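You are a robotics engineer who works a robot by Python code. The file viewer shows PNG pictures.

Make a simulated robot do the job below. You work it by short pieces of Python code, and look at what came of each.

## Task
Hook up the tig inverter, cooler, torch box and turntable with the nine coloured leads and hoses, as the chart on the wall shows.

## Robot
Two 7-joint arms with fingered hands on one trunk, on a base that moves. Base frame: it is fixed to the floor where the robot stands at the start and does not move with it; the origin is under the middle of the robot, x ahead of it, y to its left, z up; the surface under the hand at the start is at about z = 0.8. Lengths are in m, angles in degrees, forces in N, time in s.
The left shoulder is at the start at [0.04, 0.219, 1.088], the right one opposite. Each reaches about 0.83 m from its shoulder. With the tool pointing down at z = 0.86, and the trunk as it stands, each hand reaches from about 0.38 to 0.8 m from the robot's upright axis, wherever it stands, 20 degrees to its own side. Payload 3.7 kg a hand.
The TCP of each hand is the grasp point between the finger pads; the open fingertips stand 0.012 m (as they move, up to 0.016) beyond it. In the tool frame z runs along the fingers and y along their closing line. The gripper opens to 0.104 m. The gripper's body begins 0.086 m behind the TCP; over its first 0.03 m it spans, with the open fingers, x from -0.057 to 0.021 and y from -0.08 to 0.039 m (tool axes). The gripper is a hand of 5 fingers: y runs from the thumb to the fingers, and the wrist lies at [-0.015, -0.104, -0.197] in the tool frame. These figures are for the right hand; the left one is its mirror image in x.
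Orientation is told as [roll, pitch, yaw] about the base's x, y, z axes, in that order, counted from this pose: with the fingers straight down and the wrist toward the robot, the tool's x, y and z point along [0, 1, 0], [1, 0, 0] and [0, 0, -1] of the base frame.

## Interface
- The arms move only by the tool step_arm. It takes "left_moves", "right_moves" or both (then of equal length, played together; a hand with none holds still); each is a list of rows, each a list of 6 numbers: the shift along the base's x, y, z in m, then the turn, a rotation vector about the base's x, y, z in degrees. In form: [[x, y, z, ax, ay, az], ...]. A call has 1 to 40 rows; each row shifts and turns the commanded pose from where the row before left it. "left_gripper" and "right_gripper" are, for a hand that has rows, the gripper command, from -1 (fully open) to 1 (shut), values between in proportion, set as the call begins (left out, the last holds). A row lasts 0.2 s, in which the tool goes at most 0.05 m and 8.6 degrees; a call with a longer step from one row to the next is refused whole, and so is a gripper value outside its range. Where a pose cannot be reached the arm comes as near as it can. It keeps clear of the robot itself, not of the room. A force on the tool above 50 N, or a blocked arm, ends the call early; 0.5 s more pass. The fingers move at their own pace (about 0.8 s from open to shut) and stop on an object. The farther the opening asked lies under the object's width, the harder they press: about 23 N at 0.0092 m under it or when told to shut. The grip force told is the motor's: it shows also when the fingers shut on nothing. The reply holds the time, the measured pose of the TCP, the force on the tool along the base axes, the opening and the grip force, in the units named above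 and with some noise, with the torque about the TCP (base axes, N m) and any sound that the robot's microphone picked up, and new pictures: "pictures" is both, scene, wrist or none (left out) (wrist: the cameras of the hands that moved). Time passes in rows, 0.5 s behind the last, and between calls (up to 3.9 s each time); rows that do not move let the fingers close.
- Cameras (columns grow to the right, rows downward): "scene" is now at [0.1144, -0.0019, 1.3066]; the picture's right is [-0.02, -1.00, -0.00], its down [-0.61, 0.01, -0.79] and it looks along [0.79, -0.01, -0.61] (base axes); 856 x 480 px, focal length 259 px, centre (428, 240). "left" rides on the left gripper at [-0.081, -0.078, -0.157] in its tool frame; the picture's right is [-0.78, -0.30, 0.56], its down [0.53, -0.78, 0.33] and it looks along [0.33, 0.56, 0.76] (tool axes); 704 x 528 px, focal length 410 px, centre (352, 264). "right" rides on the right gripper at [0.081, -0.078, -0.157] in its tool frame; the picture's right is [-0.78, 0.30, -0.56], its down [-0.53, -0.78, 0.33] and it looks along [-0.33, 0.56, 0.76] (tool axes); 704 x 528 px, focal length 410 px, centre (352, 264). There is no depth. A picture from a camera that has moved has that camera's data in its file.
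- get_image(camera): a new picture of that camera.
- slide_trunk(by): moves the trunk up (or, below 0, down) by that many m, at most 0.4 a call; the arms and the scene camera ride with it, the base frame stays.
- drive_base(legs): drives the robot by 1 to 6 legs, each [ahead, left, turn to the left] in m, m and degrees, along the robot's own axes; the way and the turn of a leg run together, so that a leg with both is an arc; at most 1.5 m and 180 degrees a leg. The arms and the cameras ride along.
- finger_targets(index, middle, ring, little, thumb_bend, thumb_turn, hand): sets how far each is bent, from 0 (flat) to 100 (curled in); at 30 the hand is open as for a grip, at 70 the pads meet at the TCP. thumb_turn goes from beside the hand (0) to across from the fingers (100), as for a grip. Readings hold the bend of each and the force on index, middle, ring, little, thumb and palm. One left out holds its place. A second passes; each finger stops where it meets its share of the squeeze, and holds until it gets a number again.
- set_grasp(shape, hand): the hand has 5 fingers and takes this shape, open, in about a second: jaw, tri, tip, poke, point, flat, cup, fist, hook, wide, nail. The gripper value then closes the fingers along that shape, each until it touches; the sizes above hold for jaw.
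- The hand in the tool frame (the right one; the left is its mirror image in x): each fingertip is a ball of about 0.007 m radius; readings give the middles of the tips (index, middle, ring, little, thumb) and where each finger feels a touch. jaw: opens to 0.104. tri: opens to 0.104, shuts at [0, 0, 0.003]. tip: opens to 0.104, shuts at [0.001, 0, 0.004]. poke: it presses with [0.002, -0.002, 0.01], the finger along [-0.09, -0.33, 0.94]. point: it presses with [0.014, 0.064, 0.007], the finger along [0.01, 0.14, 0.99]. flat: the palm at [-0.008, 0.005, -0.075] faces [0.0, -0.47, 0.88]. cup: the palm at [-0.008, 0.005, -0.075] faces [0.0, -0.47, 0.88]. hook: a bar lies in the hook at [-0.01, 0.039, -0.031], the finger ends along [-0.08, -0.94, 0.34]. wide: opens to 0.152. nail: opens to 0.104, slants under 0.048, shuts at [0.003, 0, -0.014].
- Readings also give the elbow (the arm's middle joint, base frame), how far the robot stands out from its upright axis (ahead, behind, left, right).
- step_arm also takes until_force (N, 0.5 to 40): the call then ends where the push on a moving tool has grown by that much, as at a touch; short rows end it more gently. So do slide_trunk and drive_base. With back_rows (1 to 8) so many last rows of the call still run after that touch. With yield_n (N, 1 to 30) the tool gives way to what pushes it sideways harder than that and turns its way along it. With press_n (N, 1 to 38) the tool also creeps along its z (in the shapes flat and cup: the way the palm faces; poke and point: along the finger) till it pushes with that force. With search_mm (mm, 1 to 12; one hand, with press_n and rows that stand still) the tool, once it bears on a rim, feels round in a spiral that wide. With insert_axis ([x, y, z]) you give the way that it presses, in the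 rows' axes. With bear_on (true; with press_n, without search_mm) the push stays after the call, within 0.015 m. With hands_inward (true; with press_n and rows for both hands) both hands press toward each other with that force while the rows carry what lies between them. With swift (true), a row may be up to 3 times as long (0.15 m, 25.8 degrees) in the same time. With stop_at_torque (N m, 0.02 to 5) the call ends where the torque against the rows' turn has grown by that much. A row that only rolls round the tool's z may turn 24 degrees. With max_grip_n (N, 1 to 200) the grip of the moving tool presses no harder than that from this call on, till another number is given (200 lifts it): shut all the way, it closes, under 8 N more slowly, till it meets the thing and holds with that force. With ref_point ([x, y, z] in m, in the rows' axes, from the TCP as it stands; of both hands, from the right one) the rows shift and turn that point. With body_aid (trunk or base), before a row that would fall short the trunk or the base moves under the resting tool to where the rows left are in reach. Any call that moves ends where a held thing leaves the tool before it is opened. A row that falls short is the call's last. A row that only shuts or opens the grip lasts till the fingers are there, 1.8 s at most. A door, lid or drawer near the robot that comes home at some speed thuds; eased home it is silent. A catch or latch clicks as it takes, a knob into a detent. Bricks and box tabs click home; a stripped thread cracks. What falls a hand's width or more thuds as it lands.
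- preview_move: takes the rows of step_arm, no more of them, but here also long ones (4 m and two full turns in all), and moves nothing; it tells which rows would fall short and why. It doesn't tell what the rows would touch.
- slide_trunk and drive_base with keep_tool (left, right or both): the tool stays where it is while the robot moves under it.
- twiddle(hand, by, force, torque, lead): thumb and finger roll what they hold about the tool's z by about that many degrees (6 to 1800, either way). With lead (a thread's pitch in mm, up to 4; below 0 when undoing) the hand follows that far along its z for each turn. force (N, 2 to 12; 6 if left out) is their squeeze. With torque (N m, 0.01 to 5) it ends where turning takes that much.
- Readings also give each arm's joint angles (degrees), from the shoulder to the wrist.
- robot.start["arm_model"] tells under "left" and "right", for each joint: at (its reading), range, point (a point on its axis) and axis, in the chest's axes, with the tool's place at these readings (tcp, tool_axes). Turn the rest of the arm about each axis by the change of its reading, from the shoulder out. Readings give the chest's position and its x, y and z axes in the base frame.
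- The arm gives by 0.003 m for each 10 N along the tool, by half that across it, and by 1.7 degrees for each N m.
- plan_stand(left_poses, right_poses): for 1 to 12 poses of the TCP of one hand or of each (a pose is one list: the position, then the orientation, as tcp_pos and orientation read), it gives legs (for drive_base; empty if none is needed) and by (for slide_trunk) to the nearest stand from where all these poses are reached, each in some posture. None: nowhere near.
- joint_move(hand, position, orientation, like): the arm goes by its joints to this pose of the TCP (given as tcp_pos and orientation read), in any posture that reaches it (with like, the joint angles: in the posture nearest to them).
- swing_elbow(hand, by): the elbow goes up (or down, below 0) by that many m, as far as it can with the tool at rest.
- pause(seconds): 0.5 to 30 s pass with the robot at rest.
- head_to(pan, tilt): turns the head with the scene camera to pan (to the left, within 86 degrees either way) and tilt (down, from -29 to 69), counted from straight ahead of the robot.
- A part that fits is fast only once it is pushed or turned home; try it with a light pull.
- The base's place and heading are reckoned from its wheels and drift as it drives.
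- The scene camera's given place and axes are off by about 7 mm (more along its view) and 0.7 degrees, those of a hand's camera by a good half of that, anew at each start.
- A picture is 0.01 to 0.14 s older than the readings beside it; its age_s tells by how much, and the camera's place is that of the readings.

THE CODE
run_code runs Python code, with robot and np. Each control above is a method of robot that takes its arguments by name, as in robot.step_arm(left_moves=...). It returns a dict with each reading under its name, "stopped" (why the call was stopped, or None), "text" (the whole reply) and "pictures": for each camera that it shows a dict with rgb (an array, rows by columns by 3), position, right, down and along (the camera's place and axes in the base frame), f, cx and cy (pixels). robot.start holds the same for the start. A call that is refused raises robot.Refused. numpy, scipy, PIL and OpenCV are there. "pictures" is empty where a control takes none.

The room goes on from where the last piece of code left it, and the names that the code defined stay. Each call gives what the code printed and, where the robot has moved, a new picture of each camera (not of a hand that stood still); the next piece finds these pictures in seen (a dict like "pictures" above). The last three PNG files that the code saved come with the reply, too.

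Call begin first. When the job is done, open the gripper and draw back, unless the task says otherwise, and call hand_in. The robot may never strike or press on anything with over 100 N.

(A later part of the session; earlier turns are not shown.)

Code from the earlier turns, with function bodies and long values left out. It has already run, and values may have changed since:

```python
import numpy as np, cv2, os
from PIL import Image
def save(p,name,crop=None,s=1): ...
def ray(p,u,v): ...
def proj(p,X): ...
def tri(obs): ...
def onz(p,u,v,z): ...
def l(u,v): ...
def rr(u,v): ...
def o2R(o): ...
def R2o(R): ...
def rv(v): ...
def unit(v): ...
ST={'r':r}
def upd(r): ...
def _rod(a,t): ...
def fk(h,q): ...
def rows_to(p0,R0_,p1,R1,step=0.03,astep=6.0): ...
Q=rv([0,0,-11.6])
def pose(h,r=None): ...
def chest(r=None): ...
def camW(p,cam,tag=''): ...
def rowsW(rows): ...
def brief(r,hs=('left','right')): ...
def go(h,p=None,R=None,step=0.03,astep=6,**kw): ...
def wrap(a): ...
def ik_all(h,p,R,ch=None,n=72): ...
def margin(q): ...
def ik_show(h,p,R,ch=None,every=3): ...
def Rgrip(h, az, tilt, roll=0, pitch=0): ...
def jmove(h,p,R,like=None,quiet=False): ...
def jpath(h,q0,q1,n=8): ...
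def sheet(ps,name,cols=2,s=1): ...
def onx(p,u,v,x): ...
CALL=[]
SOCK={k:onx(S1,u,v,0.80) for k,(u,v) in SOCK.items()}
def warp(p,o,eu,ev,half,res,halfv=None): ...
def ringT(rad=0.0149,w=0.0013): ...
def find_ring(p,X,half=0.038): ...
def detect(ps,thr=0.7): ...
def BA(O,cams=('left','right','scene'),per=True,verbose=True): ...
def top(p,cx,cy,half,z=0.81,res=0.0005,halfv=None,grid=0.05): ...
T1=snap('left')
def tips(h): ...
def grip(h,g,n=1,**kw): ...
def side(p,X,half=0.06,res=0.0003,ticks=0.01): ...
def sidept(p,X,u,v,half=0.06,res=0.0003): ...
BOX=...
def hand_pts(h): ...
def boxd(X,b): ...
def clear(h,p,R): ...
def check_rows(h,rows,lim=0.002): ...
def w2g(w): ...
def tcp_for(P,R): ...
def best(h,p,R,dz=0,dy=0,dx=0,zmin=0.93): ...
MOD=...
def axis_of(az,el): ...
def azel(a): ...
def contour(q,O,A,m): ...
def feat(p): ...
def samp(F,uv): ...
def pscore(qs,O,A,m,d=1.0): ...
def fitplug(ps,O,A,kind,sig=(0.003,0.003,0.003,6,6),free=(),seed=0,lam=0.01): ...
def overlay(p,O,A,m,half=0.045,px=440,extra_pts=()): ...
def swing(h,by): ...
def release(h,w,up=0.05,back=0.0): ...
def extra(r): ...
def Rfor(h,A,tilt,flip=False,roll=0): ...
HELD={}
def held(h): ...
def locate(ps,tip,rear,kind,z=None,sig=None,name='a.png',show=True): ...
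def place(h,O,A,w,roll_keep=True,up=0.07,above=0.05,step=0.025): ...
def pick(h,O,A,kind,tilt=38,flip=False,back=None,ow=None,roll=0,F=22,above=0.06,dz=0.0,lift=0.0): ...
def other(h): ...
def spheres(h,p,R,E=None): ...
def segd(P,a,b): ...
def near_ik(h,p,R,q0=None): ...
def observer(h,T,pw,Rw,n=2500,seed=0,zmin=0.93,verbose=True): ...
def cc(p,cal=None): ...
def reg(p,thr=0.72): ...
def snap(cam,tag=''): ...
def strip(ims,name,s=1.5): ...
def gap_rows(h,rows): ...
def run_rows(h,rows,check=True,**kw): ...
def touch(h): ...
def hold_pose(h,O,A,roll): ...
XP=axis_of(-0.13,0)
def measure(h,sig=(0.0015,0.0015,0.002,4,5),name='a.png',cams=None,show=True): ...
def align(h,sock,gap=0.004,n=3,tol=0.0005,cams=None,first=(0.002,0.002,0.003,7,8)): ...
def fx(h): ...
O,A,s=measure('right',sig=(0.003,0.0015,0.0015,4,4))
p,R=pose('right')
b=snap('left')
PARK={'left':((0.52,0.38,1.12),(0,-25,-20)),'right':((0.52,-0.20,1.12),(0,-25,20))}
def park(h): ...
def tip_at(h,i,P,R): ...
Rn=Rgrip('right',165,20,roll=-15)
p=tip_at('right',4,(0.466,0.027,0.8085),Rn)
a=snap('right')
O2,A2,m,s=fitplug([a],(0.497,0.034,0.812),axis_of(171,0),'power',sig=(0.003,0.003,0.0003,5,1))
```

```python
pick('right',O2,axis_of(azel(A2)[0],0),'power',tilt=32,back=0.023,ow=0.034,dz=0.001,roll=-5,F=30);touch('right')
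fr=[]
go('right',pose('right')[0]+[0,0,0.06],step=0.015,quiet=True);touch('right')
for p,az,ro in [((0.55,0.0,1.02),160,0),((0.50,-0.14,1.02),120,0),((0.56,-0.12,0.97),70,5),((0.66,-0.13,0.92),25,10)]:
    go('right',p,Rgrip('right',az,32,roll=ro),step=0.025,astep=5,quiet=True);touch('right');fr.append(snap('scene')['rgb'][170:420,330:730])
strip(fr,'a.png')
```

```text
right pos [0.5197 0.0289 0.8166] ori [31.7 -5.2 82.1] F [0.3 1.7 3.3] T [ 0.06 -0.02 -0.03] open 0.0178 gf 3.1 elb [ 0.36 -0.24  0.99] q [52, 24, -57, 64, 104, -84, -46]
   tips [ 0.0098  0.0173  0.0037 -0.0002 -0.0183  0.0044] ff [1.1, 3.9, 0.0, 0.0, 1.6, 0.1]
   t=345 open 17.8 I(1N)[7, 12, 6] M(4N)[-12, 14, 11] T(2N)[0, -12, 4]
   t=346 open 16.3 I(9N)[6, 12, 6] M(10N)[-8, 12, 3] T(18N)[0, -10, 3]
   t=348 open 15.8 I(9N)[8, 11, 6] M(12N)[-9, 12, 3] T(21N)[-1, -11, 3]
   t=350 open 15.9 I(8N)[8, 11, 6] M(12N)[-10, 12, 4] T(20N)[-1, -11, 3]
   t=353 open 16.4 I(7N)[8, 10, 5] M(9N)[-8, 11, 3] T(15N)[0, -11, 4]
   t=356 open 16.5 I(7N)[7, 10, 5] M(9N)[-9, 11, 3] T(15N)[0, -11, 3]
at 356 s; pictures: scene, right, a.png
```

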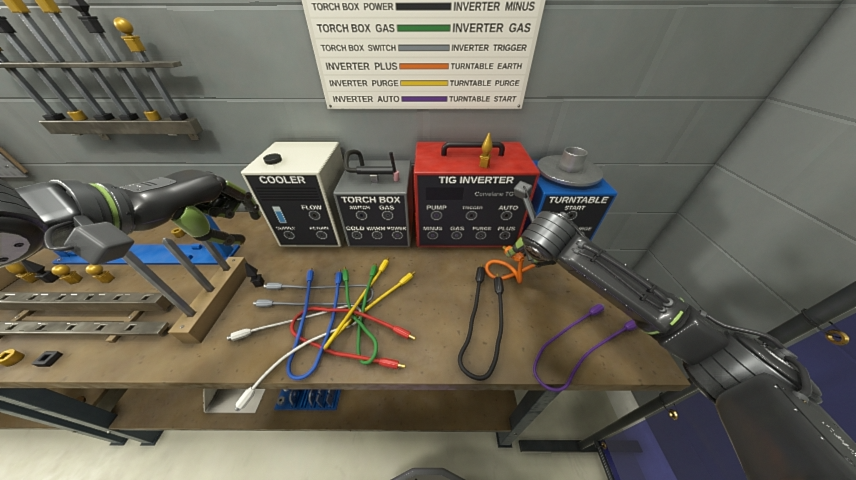

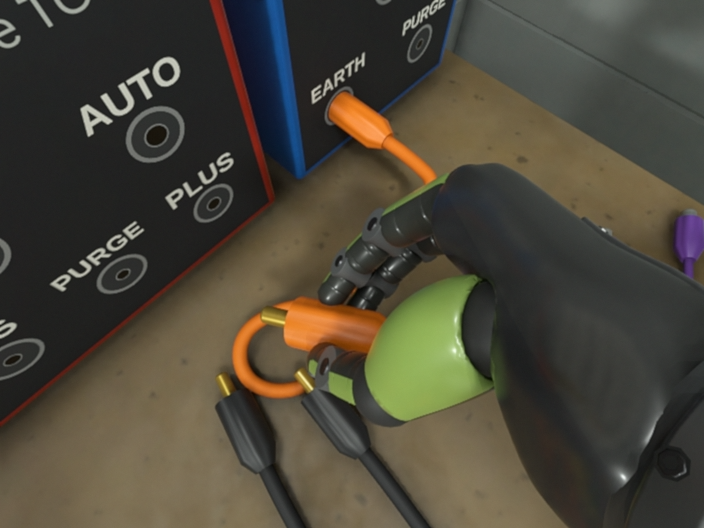

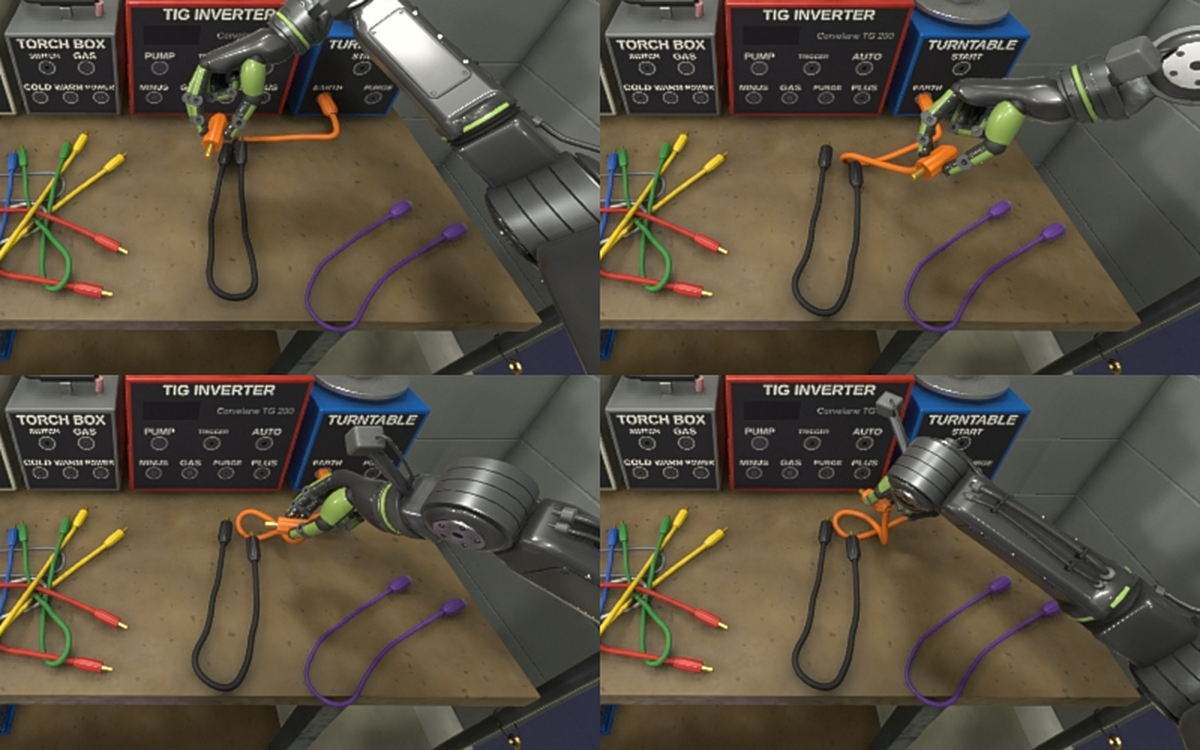

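```python
def approach(h,sock,roll=15,d=0.022,obs=True,via=None):
    Lp=MOD[HELD[h]['kind']]['Lp'];p,R=hold_pose(h,SOCK[sock]-(Lp+d)*XP,XP,roll)
    print('   clearance when home',clear(h,*hold_pose(h,SOCK[sock],XP,roll))[:2])
    go(h,p,R,step=0.02,astep=5);touch(h)
    if obs:
        o=other(h);po,Ro=observer(o,SOCK[sock]-0.02*XP,p+0.01*XP,R)
        pc,Rc=pose(o)
        if np.linalg.norm(po-pc)>0.12:
            s=1 if o=='left' else -1
            go(o,po+[-0.05,0.08*s,0.06],Ro,quiet=True)
        go(o,po,Ro)
approach('right','PLUS')
align('right','PLUS');touch('right')
```

```text
clearance when home [(np.float64(0.0062), 'cam', 'inverter'), (np.float64(0.0251), 'index', 'inverter')]
right pos [ 0.7337 -0.1437  0.8649] ori [ 32.3  14.9 -89.8] F [ 0.4 -0.   0.1] T [0.01 0.02 0.03] open 0.016 gf 16.4 elb [ 0.37 -0.25  1.01] q [56, 24, -53, 74, 18, -91, 137]
   t=358 open 16.0 I(7N)[6, 10, 5] M(9N)[-8, 12, 3] T(15N)[-1, -11, 4]
observer [0.7095 0.1116 0.9457] [ 30. -48. -82.] dist 0.43 angle 63 gap 0.13 margin 41
left pos [0.7113 0.1104 0.9447] ori [ 29.8 -48.  -82.1] F [-0.1  0.3  0.1] T [-0.06 -0.01 -0.01] open 0.0285 gf 0.0 elb [0.33 0.43 0.96] q [44, 24, -41, 74, 119, -32, -93]
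   tip err mm [18.4 -2.1 10.2] az,el [  4.8 -12.6] score 0.578
   tip err mm [ 0.3 -0.7  0.3] az,el [-0.   0.2] score 0.609
   tip err mm [ 0.3  0.2 -0. ] az,el [-0.2  0.1] score 0.617
   t=364 open 16.1 I(7N)[6, 10, 5] M(9N)[-8, 12, 2] T(15N)[0, -11, 3]
at 364 s; pictures: scene, right, left, a.png
```

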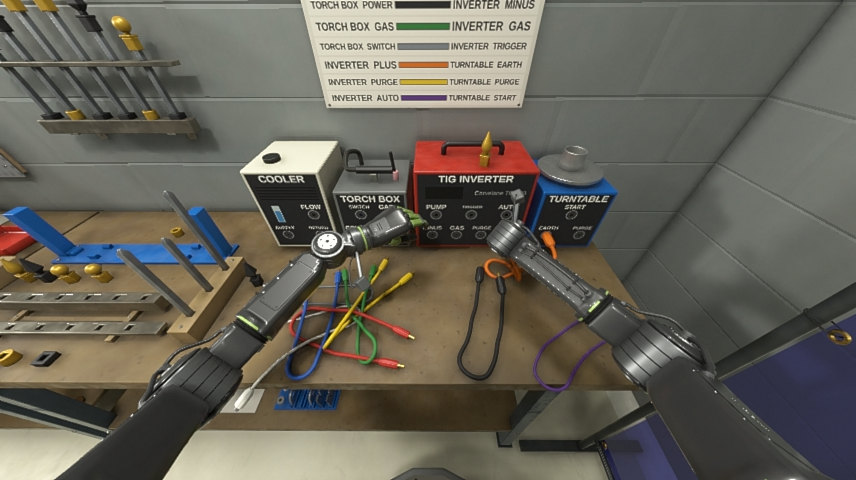

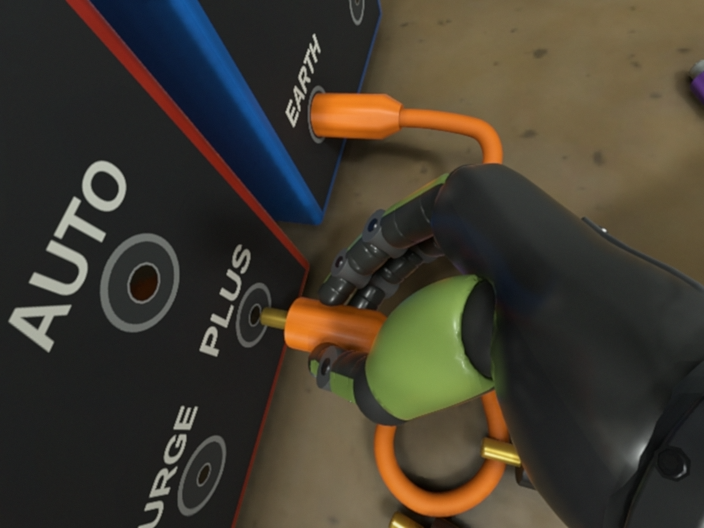

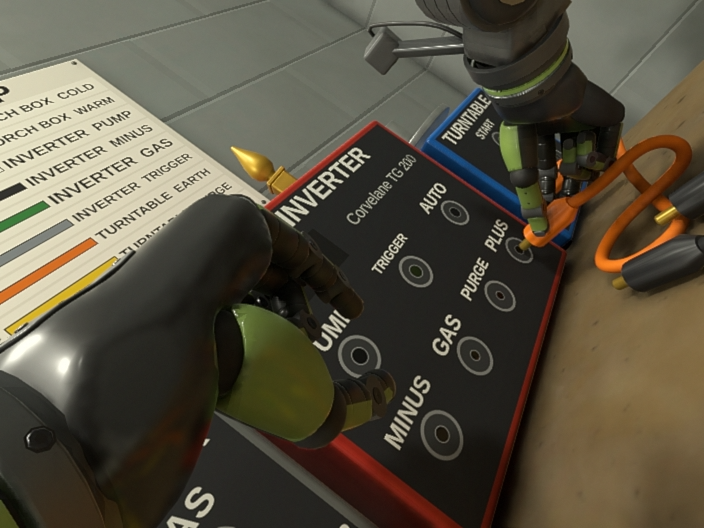

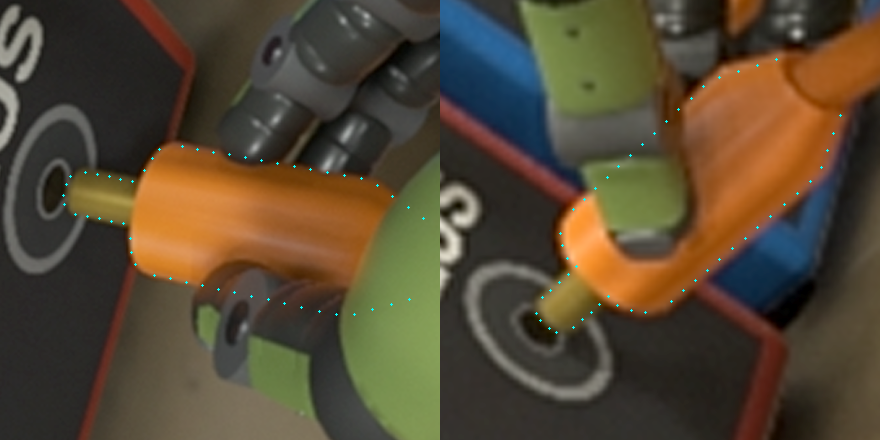

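```python
def xrows(d,step): 
    n=int(max(1,round(abs(d)/step)));return [list(d/n*XP)+[0,0,0]]*n
def gapnow(h,sock,cams=None):
    O,A,s=measure(h,sig=(0.003,0.0012,0.0012,4,4),cams=cams);g=SOCK[sock]-O
    print('   face gap mm',(g*1000).round(1),np.round(azel(A),1),'score',s);return g[0]
def push(h,sock,Fmax=24,cams=None):
    Lp=MOD[HELD[h]['kind']]['Lp'];g0=(SOCK[sock]-held(h)[0])[0];snapd=False
    r=run_rows(h,xrows(g0-Lp*0.45,0.002),until_force=6,quiet=True,check=False,g=1.0,max_grip_n=30);snapd|='snap' in r['text'];touch(h)
    g=gapnow(h,sock,cams)
    if g>Lp-0.002: print('NOT ENTERED');return False
    f0=-(Q.T@r[h+'_ft_force'])[0]
    r=run_rows(h,xrows(g+0.016,0.0012),until_force=float(np.clip(Fmax-f0,3,30)),check=False);snapd|='snap' in r['text'];touch(h)
    g=gapnow(h,sock,cams);print('   snap',snapd);return snapd
def pulltest(h,sock,F=3.0,cams=None):
    f=fx(h)
    for i in range(10):
        if f[0]>F:break
        run_rows(h,xrows(-float(np.clip((F+0.5-f[0])*0.0004,0.001,0.005)),0.0025),check=False,quiet=True);f=fx(h)
    print('   pull',f.round(1));g=gapnow(h,sock,cams)
    run_rows(h,xrows(max(f[0],0.5)*0.0005,0.002),check=False,quiet=True);return g
print(clear('right',*hold_pose('right',SOCK['PLUS'],XP,15))[:2])
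ok=push('right','PLUS')
if ok: pulltest('right','PLUS')
```

```text
[(np.float64(0.0332), 'index', 'inverter'), (np.float64(0.0387), 'thenar', 'inverter')]
   t=366 open 14.3 I(9N)[6, 9, 5] M(12N)[-10, 12, 4] T(22N)[-2, -12, 4]
   face gap mm [10.9  0.2  0.6] [1.5 1.1] score 0.563
right pos [ 0.7757 -0.1453  0.8688] ori [ 44.9  15.1 -91.7] F [-11.5  -0.4   3.1] T [-0.02  0.12 -0.02] open 0.0141 gf 23.1 elb [ 0.38 -0.22  1.01] q [56, 20, -54, 66, 8, -82, 148]
STOPPED: stopped in row 22 (right hand): the force on the tool changed by as much as was asked; the commanded pose now lies on the row's line, as far along as the tool got
  >> heard: snap
   t=371 open 14.1 I(10N)[6, 9, 5] M(13N)[-9, 13, 4] T(24N)[-5, -11, 3]
   face gap mm [ 0.1  0.  -1.2] [-0.   2.2] score 0.447
   snap True
   pull [ 3.1 -0.5  2.8]
   face gap mm [ 0.6 -0.5  0.8] [ 1.3 -0.9] score 0.459
at 374 s; pictures: scene, right, a.png
```

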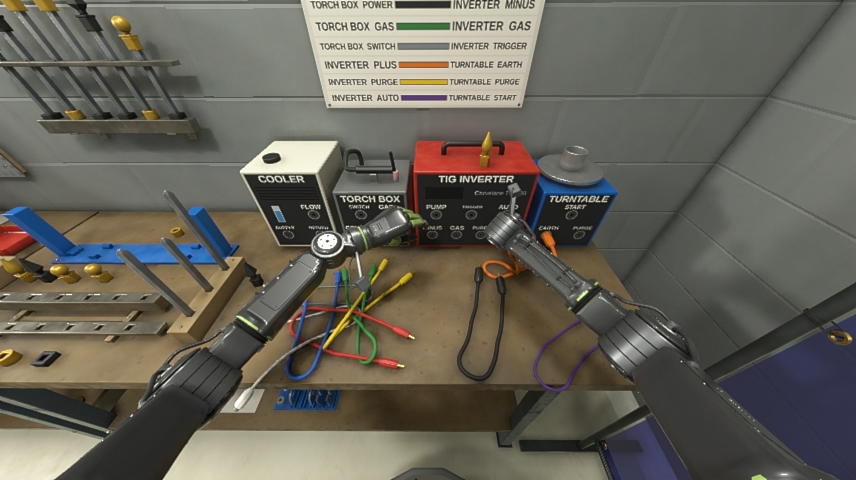

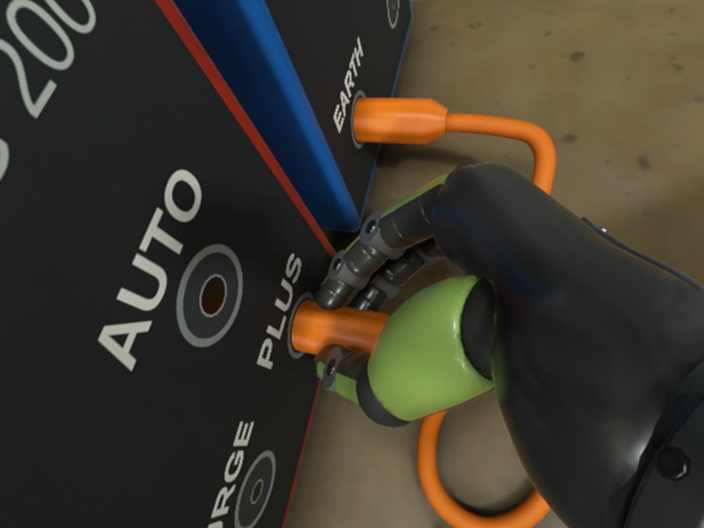

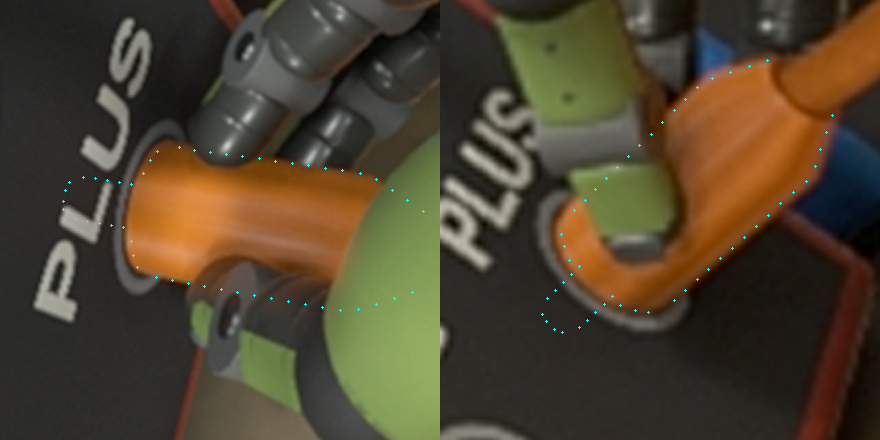

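```python
def letgo(h,up=0.055,back=0.03):
    w=2*MOD[HELD[h]['kind']]['rb']+0.010
    grip(h,w2g(w),quiet=True);p,R=pose(h);go(h,p+[-back,0,up],R,step=0.012,quiet=True)
letgo('right');park('right')
go('left',(0.64,0.25,1.05),(10,-35,-45),quiet=True)
go('left',(0.60,0.47,1.0),Rgrip('left',-10,30))
robot.pause(seconds=0.5);a=snap('left')
go('left',(0.52,0.52,1.0),Rgrip('left',-40,25))
robot.pause(seconds=0.5);b=snap('left');S=snap('scene')
F2=np.array([0.648,0.555,0.85])
sheet([side(p,F2,half=0.07,res=0.00035) for p in(a,b,S,CALL[2],CALL[0],CALL[6])],'a.png',3)
save(a,'b.png')
```

```text
left pos [0.5982 0.4681 1.002 ] ori [-30.2   0.4  80. ] F [-0.   0.2  1.1] T [-0.05  0.02  0.01] open 0.0285 gf 0.1 elb [0.27 0.53 1.01] q [40, 47, -22, 115, 17, -112, 107]
left pos [0.5213 0.5185 1.    ] ori [-25.1  -0.3  49.6] F [-0.  -0.3  0.1] T [-0.01 -0.03  0.01] open 0.0285 gf 0.0 elb [0.13 0.61 1.05] q [-2, 68, 18, 124, 48, -83, 80]
at 391 s; pictures: scene, right, left, a.png, b.png
```

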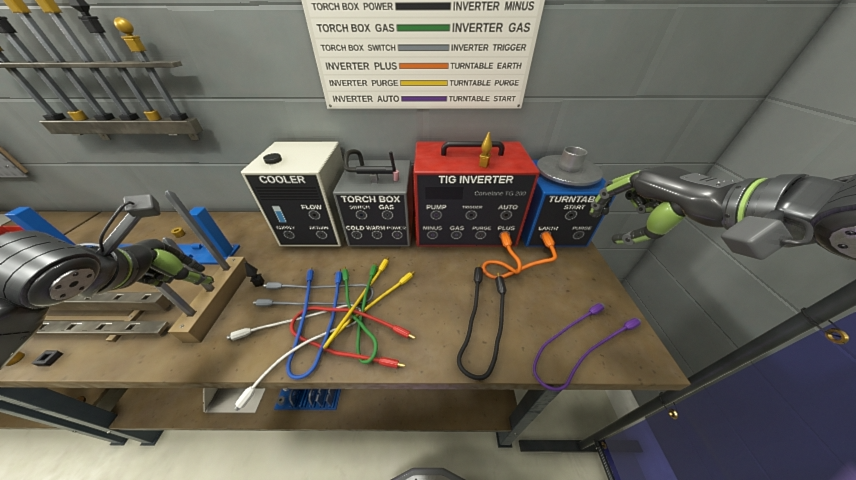

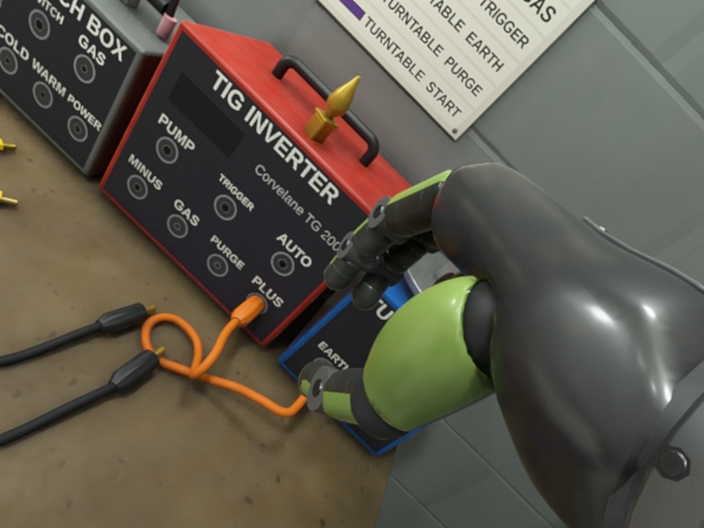

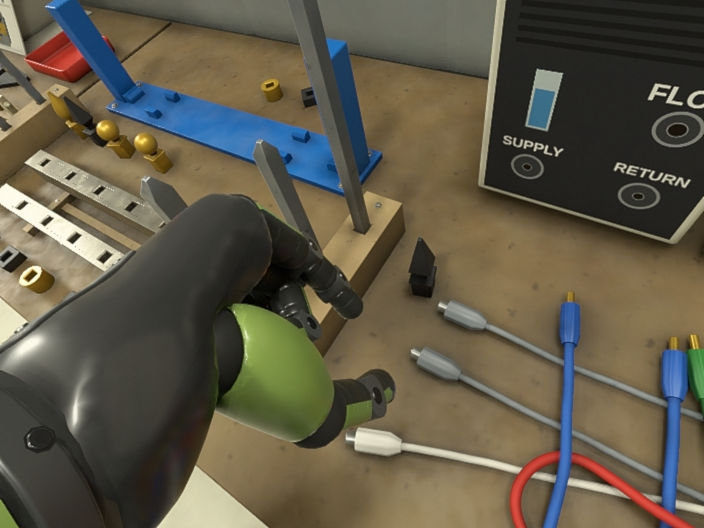

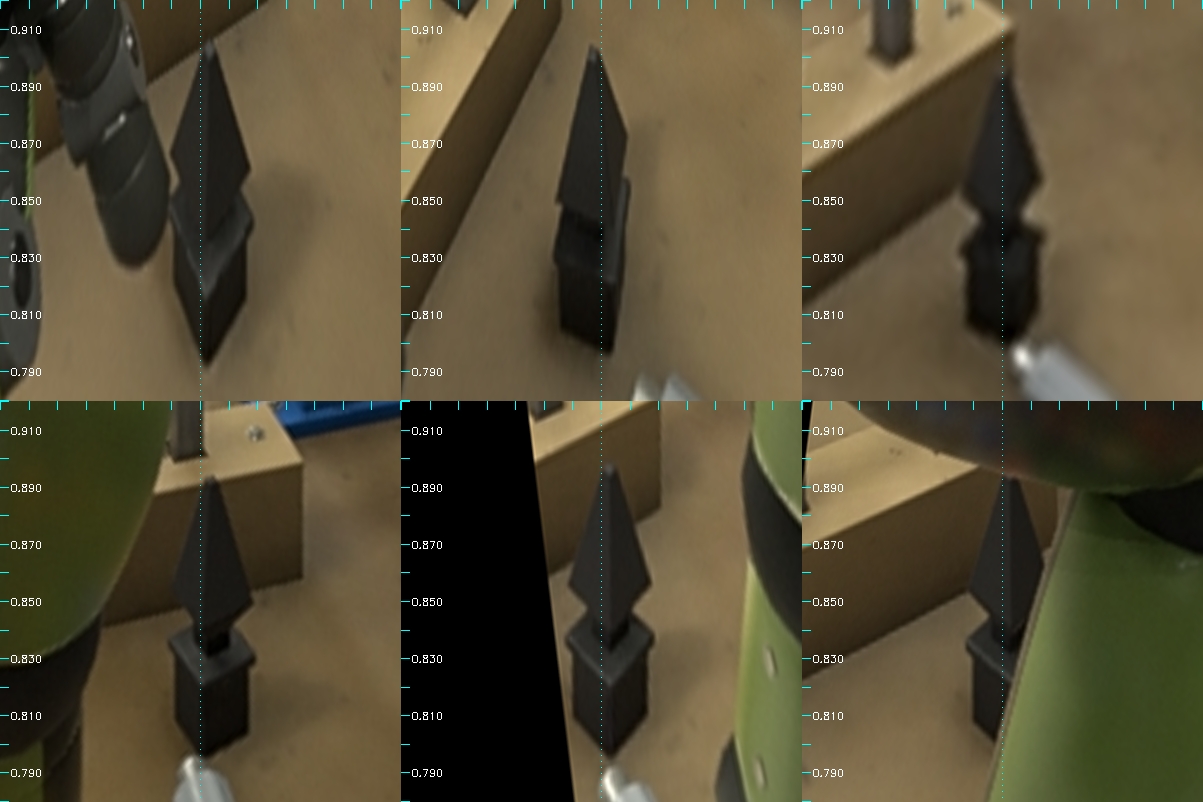

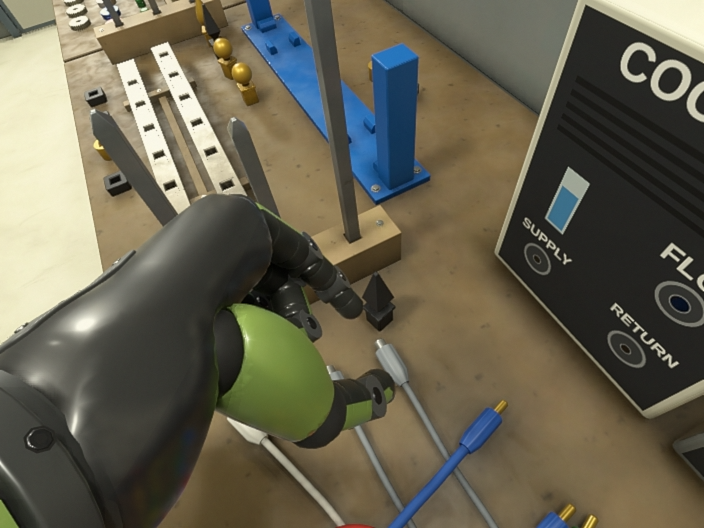

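```python
sp=lambda p,u,v:sidept(p,F2,u,v,half=0.07,res=0.00035)
print('tip',tri([sp(a,210,44),sp(b,193,50),sp(CALL[2],210,77),sp(CALL[0],208,66)]))
fc,e=tri([sp(a,207,366),sp(b,210,354),sp(CALL[0],208,358),sp(CALL[2],203,358)]);print('near foot corner',fc,e)
print('left foot corner',onz(*sp(b,160,330),0.8),'right',onz(*sp(CALL[2],250,332),0.8),onz(*sp(a,246,296),0.8))
ca,cb=cc(a),cc(b)
for n,o in{'rod1':((97,113),(148,180)),'rod2':((234,120),(261,143)),'rod3 foot':((353,238),(361,228)),'block corner':((401,233),(404,203))}.items():print(n,tri([(ca,*o[0]),(cb,*o[1])]))
cS=cc(S);print('rod3 top',onx(cS,168,192,0.675),'cooler top',onx(cS,243,174,0.797),onx(cS,318,174,0.797),'cap',onz(cS,272,159,1.06))
```

```text
tip (array([0.6555, 0.5628, 0.8872]), [array([-0. ,  0.9]), array([-0.5,  0.7]), array([ 0.2, -1.3]), array([-0.3,  0.4])])
near foot corner [0.6487 0.5514 0.798 ] [array([-0.3,  0.2]), array([0. , 0.1]), array([-0.1,  0.3]), array([ 0.2, -0.6])]
left foot corner [0.643  0.5685 0.8   ] right [0.6661 0.5537 0.8   ] [0.6666 0.5554 0.8   ]
rod1 (array([0.5284, 0.6394, 1.0544]), [array([0.1, 0.2]), array([-0.1, -0.3])])
rod2 (array([0.5976, 0.6369, 1.0212]), [array([0.1, 0.6]), array([-0.3, -0.6])])
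rod3 foot (array([0.6691, 0.6406, 0.8432]), [array([-0. , -1.1]), array([0.5, 0.9])])
block corner (array([0.7096, 0.6108, 0.8549]), [array([ 0., -0.]), array([-0., -0.])])
rod3 top [0.675  0.6449 1.0847] cooler top [0.797  0.5602 1.063 ] [0.797  0.3694 1.0629] cap [0.8912 0.5302 1.06  ]
at 391 s; pictures: none, as the robot has not moved
```

```python
BOX['rods']=((0.52,0.63,0.8),(0.685,0.65,1.09));BOX['fixture']=((0.47,0.608,0.8),(0.715,0.68,0.857));BOX['cooler']=((0.796,0.365,0.8),(1.1,0.57,1.06))
SPEAR=BOX.pop('spear');FIN2=np.array([0.6555,0.5625,0.80])
Rf2=Rgrip('left',18,38);d=axis_of(18,0)
print(clear('left',tcp_for(FIN2+[0,0,0.021],Rf2),Rf2)[:3])
go('left',(0.57,0.49,0.97),Rgrip('left',-5,35),g=w2g(0.038),quiet=True)
go('left',(0.60,0.53,0.91),Rf2)
go('left',tcp_for(FIN2-0.03*d+[0,0,0.04],Rf2),Rf2,step=0.02)
robot.pause(seconds=0.5);a=snap('left');q=cc(a);im=np.array(a['rgb']).copy()
for X in [FIN2+[0,0,0.087]]+[FIN2+rv([0,0,18])@[i*0.01,j*0.01,z] for i in(-1,1) for j in(-1,1) for z in(0,0.028)]:cv2.circle(im,tuple(np.round(proj(q,X)).astype(int).tolist()),1,(0,255,255),-1)
save(im,'a.png',(250,180,520,450),3)
```

```text
[(np.float64(0.0086), 'index', 'fixture'), (np.float64(0.019), 'curl', 'table'), (np.float64(0.0226), 'curl', 'table')]
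left pos [0.6008 0.5307 0.9104] ori [-37.8   0.2 108.1] F [-0.1  0.1 -0.7] T [0.06 0.01 0.02] open 0.0372 gf 0.1 elb [0.25 0.51 0.96] q [30, 41, -25, 103, -3, -109, 130]
left pos [0.6233 0.5518 0.8413] ori [-37.9  -0.3 108.1] F [-0.5 -0.6  0. ] T [ 0.03 -0.   -0.02] open 0.0372 gf 0.0 elb [0.25 0.5  0.95] q [28, 39, -27, 90, -6, -96, 134]
at 396 s; pictures: scene, left, a.png
```

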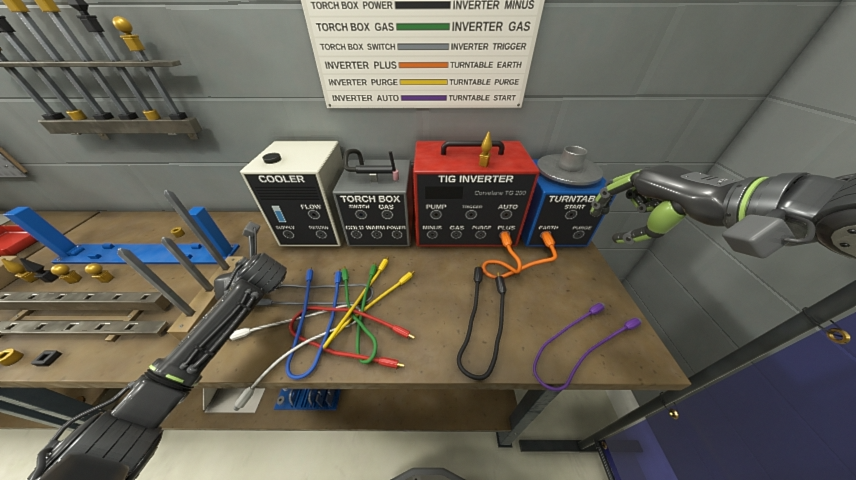

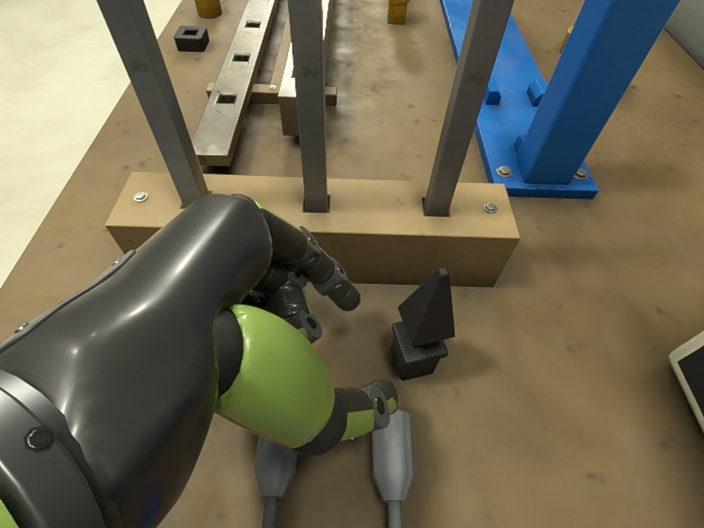

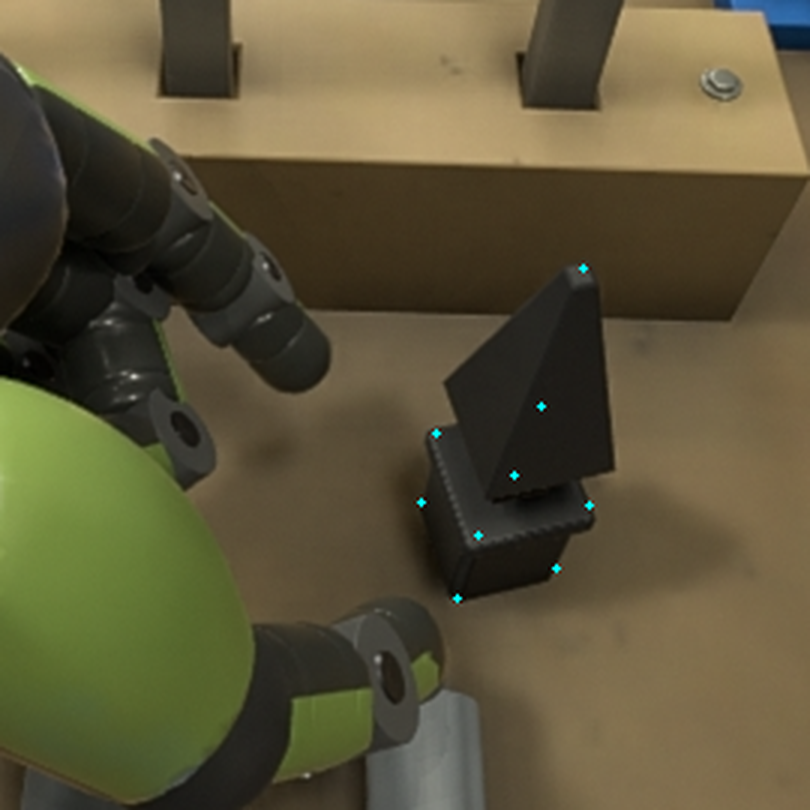

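```python
Rf2=Rgrip('left',16,38)
go('left',tcp_for(FIN2-0.01*d+[0,0,0.027],Rf2),Rf2,step=0.01,quiet=True)
go('left',tcp_for(FIN2+[0,0,0.019],Rf2),Rf2,step=0.006,until_force=3)
grip('left',1.0,max_grip_n=12);touch('left');FIN2GRIP=pose('left')
go('left',pose('left')[0]+[0,-0.005,0.05],Rf2,step=0.012);touch('left');c=snap('left');save(c,'a.png')
Rp2=Rgrip('left',-25,38)
go('left',(0.66,0.47,1.0),Rgrip('left',-5,38),quiet=True)
go('left',(0.70,0.44,1.115),Rp2,quiet=True);touch('left')
```

```text
left pos [0.6532 0.5619 0.8219] ori [-37.9   0.1 105.8] F [-0.3 -0.8  0.4] T [-0.01  0.03  0.  ] open 0.0372 gf 0.0 elb [0.27 0.49 0.95] q [32, 37, -28, 80, -6, -88, 133]
left pos [0.653  0.5621 0.8217] ori [-37.9   0.1 105.8] F [-0.5  1.2 -0.6] T [0.03 0.05 0.02] open 0.0175 gf 12.2 elb [0.27 0.49 0.95] q [32, 37, -28, 80, -6, -88, 133]
   t=400 open 17.5 I(11N)[-1, 11, 4] T(11N)[-1, -10, 2]
left pos [0.6545 0.5585 0.8719] ori [-38.3  -0.2 106.4] F [0.8 0.6 0.2] T [ 0.01 -0.02 -0.01] open 0.0174 gf 12.3 elb [0.28 0.5  0.96] q [34, 38, -27, 86, -5, -94, 130]
   t=402 open 17.4 I(11N)[0, 10, 3] T(11N)[0, -10, 2]
   t=405 open 17.3 I(11N)[0, 10, 3] T(11N)[0, -11, 2]
at 405 s; pictures: scene, left, a.png
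```

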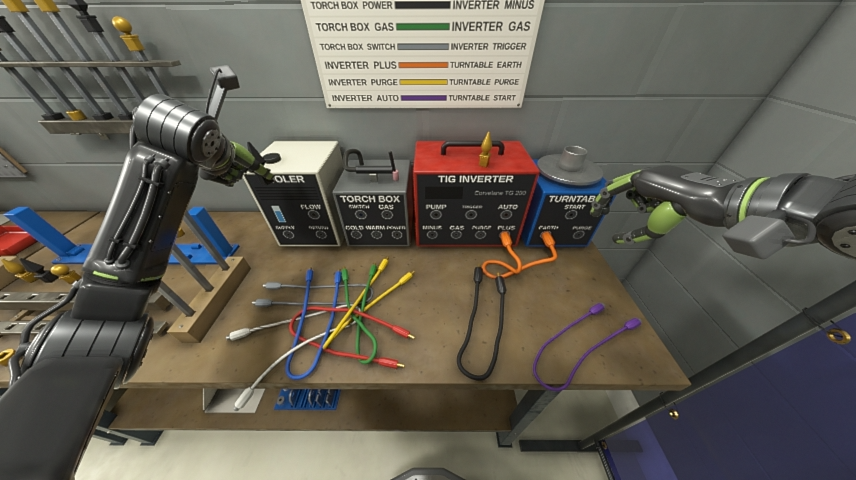

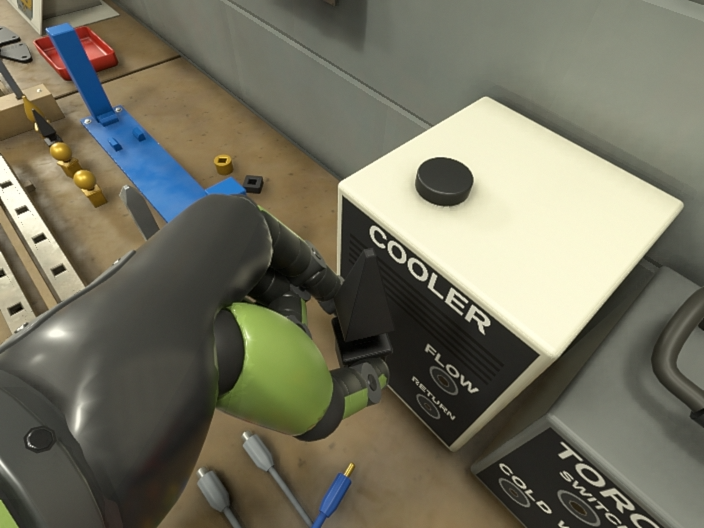

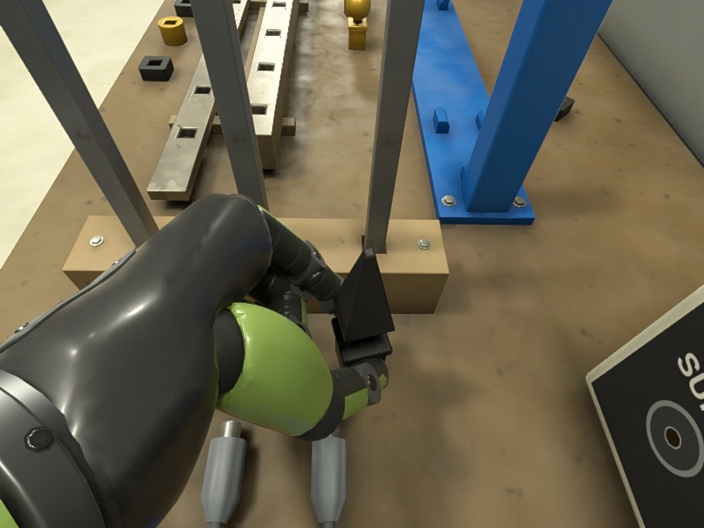

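```python
go('left',(0.835,0.425,1.105),Rp2,step=0.025)
r=run_rows('left',[[0,0,-0.004,0,0,0]]*9,until_force=3,check=False)
assert r['stopped']
FIN2PARK=pose('left')
grip('left',w2g(0.044),quiet=True)
p,R=pose('left');d=axis_of(-25,0)
go('left',p-0.05*d+[0,0,0.025],Rp2,step=0.012,quiet=True)
a=snap('left');save(a,'a.png')
go('left',(0.62,0.43,1.08),Rgrip('left',-40,30),quiet=True)
go('left',(0.47,0.46,1.0),Rgrip('left',-60,5))
```

```text
left pos [0.8338 0.4263 1.1037] ori [-38.    0.2  65.1] F [ 0.3  0.4 -0.2] T [-0.02 -0.    0.03] open 0.0169 gf 11.9 elb [0.41 0.42 1.12] q [77, 23, -32, 53, 15, -77, 84]
left pos [0.8358 0.4269 1.091 ] ori [-38.    0.1  65.1] F [ 0.4 -0.6  0.4] T [0.05 0.   0.02] open 0.017 gf 12.1 elb [0.41 0.42 1.11] q [75, 23, -32, 54, 14, -76, 85]
STOPPED: stopped in row 6 (left hand): the force on the tool changed by as much as was asked; the commanded pose now lies on the row's line, as far along as the tool got
left pos [0.4701 0.4584 0.9999] ori [-5.1  0.5 29.9] F [ 0.6 -0.1 -0.3] T [ 0.01 -0.03 -0.01] open 0.0455 gf 0.0 elb [0.16 0.61 1.07] q [15, 72, 1, 133, 54, -98, 67]
at 415 s; pictures: scene, left, a.png
```

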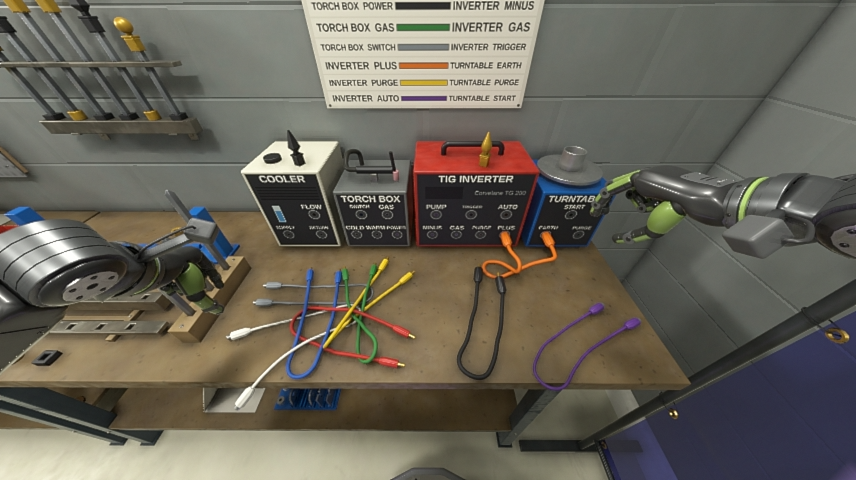

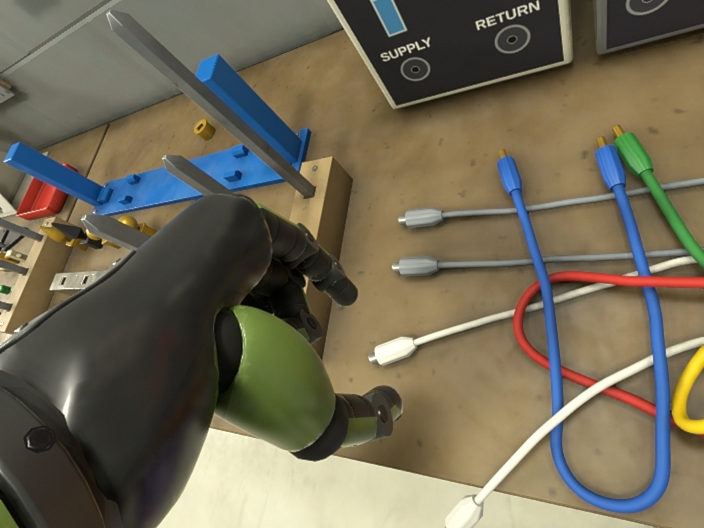

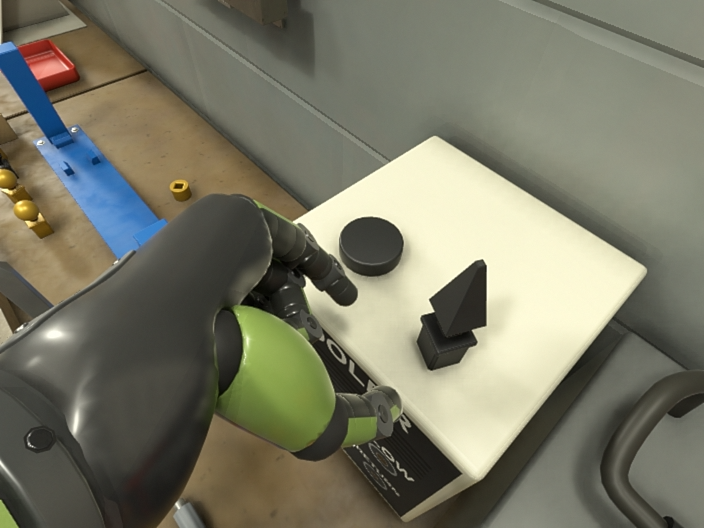

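```python
BOX['cooler']=((0.796,0.365,0.8),(1.1,0.57,1.07));BOX['fin2']=((0.82,0.41,1.07),(0.855,0.44,1.16));BOX['fin1']=((0.815,-0.08,1.07),(0.85,-0.045,1.16))
b=snap('left')
go('left',(0.42,0.50,0.93),Rgrip('left',-45,0))
robot.pause(seconds=0.5);a=snap('left');S=snap('scene')
def crop(p,u,v,half,s):
    u=int(u);v=int(v);im=np.array(Image.fromarray(np.asarray(p['rgb'])).crop((u-half,v-half,u+half,v+half)).resize((2*half*s,2*half*s),Image.BICUBIC))
    st=10 if half<=60 else 20
    for k in range(-(-(u-half)//st)*st,u+half,st):x=(k-u+half)*s;cv2.line(im,(x,0),(x,7),(0,255,255),1);(k%(2*st)==0) and cv2.putText(im,str(k),(x-12,19),0,0.4,(0,255,255),1)
    for k in range(-(-(v-half)//st)*st,v+half,st):y=(k-v+half)*s;cv2.line(im,(0,y),(7,y),(0,255,255),1);(k%(2*st)==0) and cv2.putText(im,str(k),(9,y+4),0,0.4,(0,255,255),1)
    return im
Xw=np.array([0.365,0.445,0.81])
sheet([crop(a,*proj(cc(a),Xw),80,3),crop(S,*proj(cc(S),Xw),30,8),crop(T1,400,300,80,3)][:2],'a.png',2)
```

```text
left pos [0.42   0.5013 0.9293] ori [-0.1  0.  45. ] F [ 0.  -0.2 -0.1] T [ 0.02  0.   -0.01] open 0.0455 gf 0.0 elb [0.11 0.6  1.04] q [-13, 66, 16, 138, 37, -101, 74]
at 417 s; pictures: scene, left, a.png
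```

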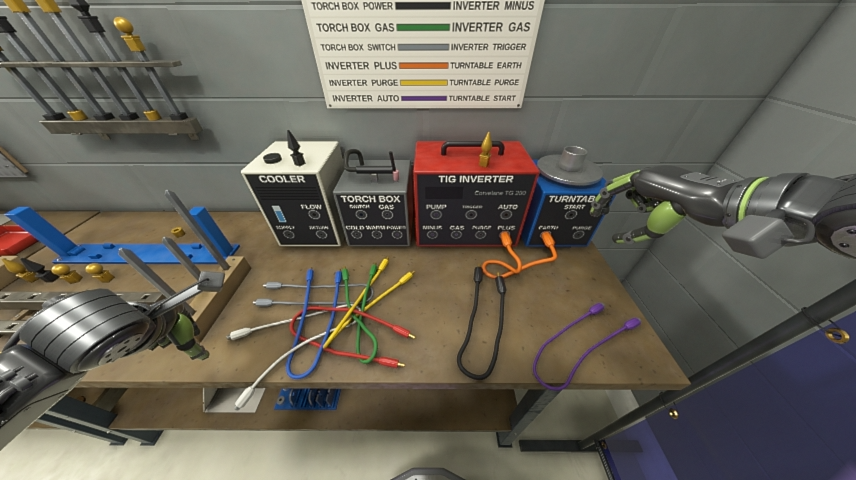

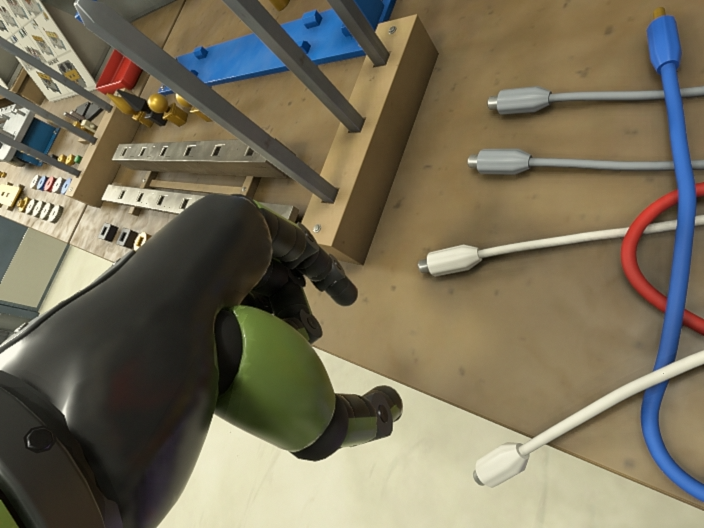

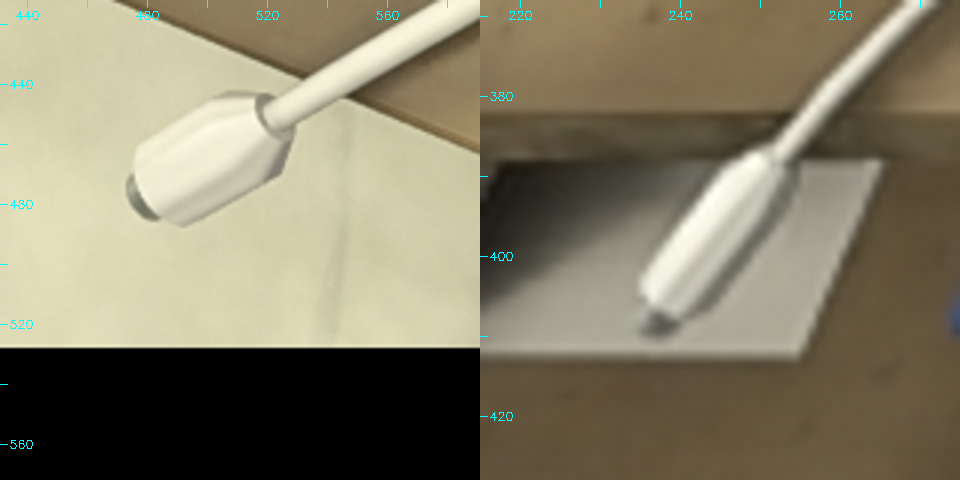

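```python
def locate2(ps,tips_,rears,kind,sig=(0.002,0.002,0.002,5,6),name='a.png',more=()):
    m=MOD[kind];T,e1=tri([(cc(p),*u) for p,u in zip(ps,tips_)]);B,e2=tri([(cc(p),*u) for p,u in zip(ps,rears)]);A=unit(T-B)
    print('len %.3f'%np.linalg.norm(T-B),np.abs(e1).max(),np.abs(e2).max());O=(T+B)/2+A*(m['Lt']-m['Lp'])/2;ps=list(ps)+list(more)
    O,A,m,s=fitplug(ps,O,A,kind,sig=sig);print('plug',O,np.round(azel(A),1),'score',s)
    sheet([overlay(p,O,A,m) for p in ps],name,len(ps));return O,A
Ow,Aw=locate2([a,S],[(478,478),(237,409)],[(522,451),(252,388)],'sig')
G=Ow-0.018*Aw
for fl,t in((True,0),(True,-20),(True,20),(True,35),(False,10),(False,30)):
    R=Rfor('left',Aw,t,fl);print(fl,t,near_ik('left',G,R),clear('left',G,R)[0])
```

```text
len 0.048 0.6 1.0
plug [0.3628 0.4686 0.779 ] [140.6 -28.2] score 0.484
True 0 (np.float64(9.597477249270412), array([-49.3155,  38.2623,  17.6236, 134.4025,   7.256 , -50.2822,  87.6805]), array([-0.0575,  0.5097,  0.9905])) (np.float64(0.0068), 'index', 'table')
True -20 (np.float64(7.036371026194956), array([-33.0821,  49.3447,   2.7233, 136.9636,   5.3674, -81.3369,  87.4405]), array([0.0203, 0.5499, 0.9814])) (np.float64(0.0087), 'index', 'table')
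True 20 (np.float64(11.93110052160307), array([-54.0689,  29.093 ,  22.1412, 125.5022,  19.416 , -20.1186,  80.6496]), array([-0.0944,  0.4693,  0.9893])) (np.float64(0.0042), 'index', 'table')
True 35 (np.float64(27.98645879204514), array([ -21.93  ,   85.0713,  -56.6401,  116.0135,  -73.8961,  -61.3392, -141.9075]), array([0.1095, 0.6234, 1.1198])) (np.float64(0.0039), 'index', 'table')
False 10 (np.float64(37.261154333508884), array([  -0.931 ,   76.0288,  -21.0894,   98.0525,  113.788 ,  -77.7388, -133.8123]), array([0.1332, 0.615 , 1.081 ])) (np.float64(0.0179), 'thenar', 'table')
False 30 (np.float64(38.04896790706552), array([  73.6015,   73.887 , -104.1857,   94.6982,  117.9987,  -76.951 , -118.9366]), array([0.2168, 0.6084, 1.13  ])) (np.float64(0.0106), 'curl', 'table')
at 417 s; pictures: a.png
```

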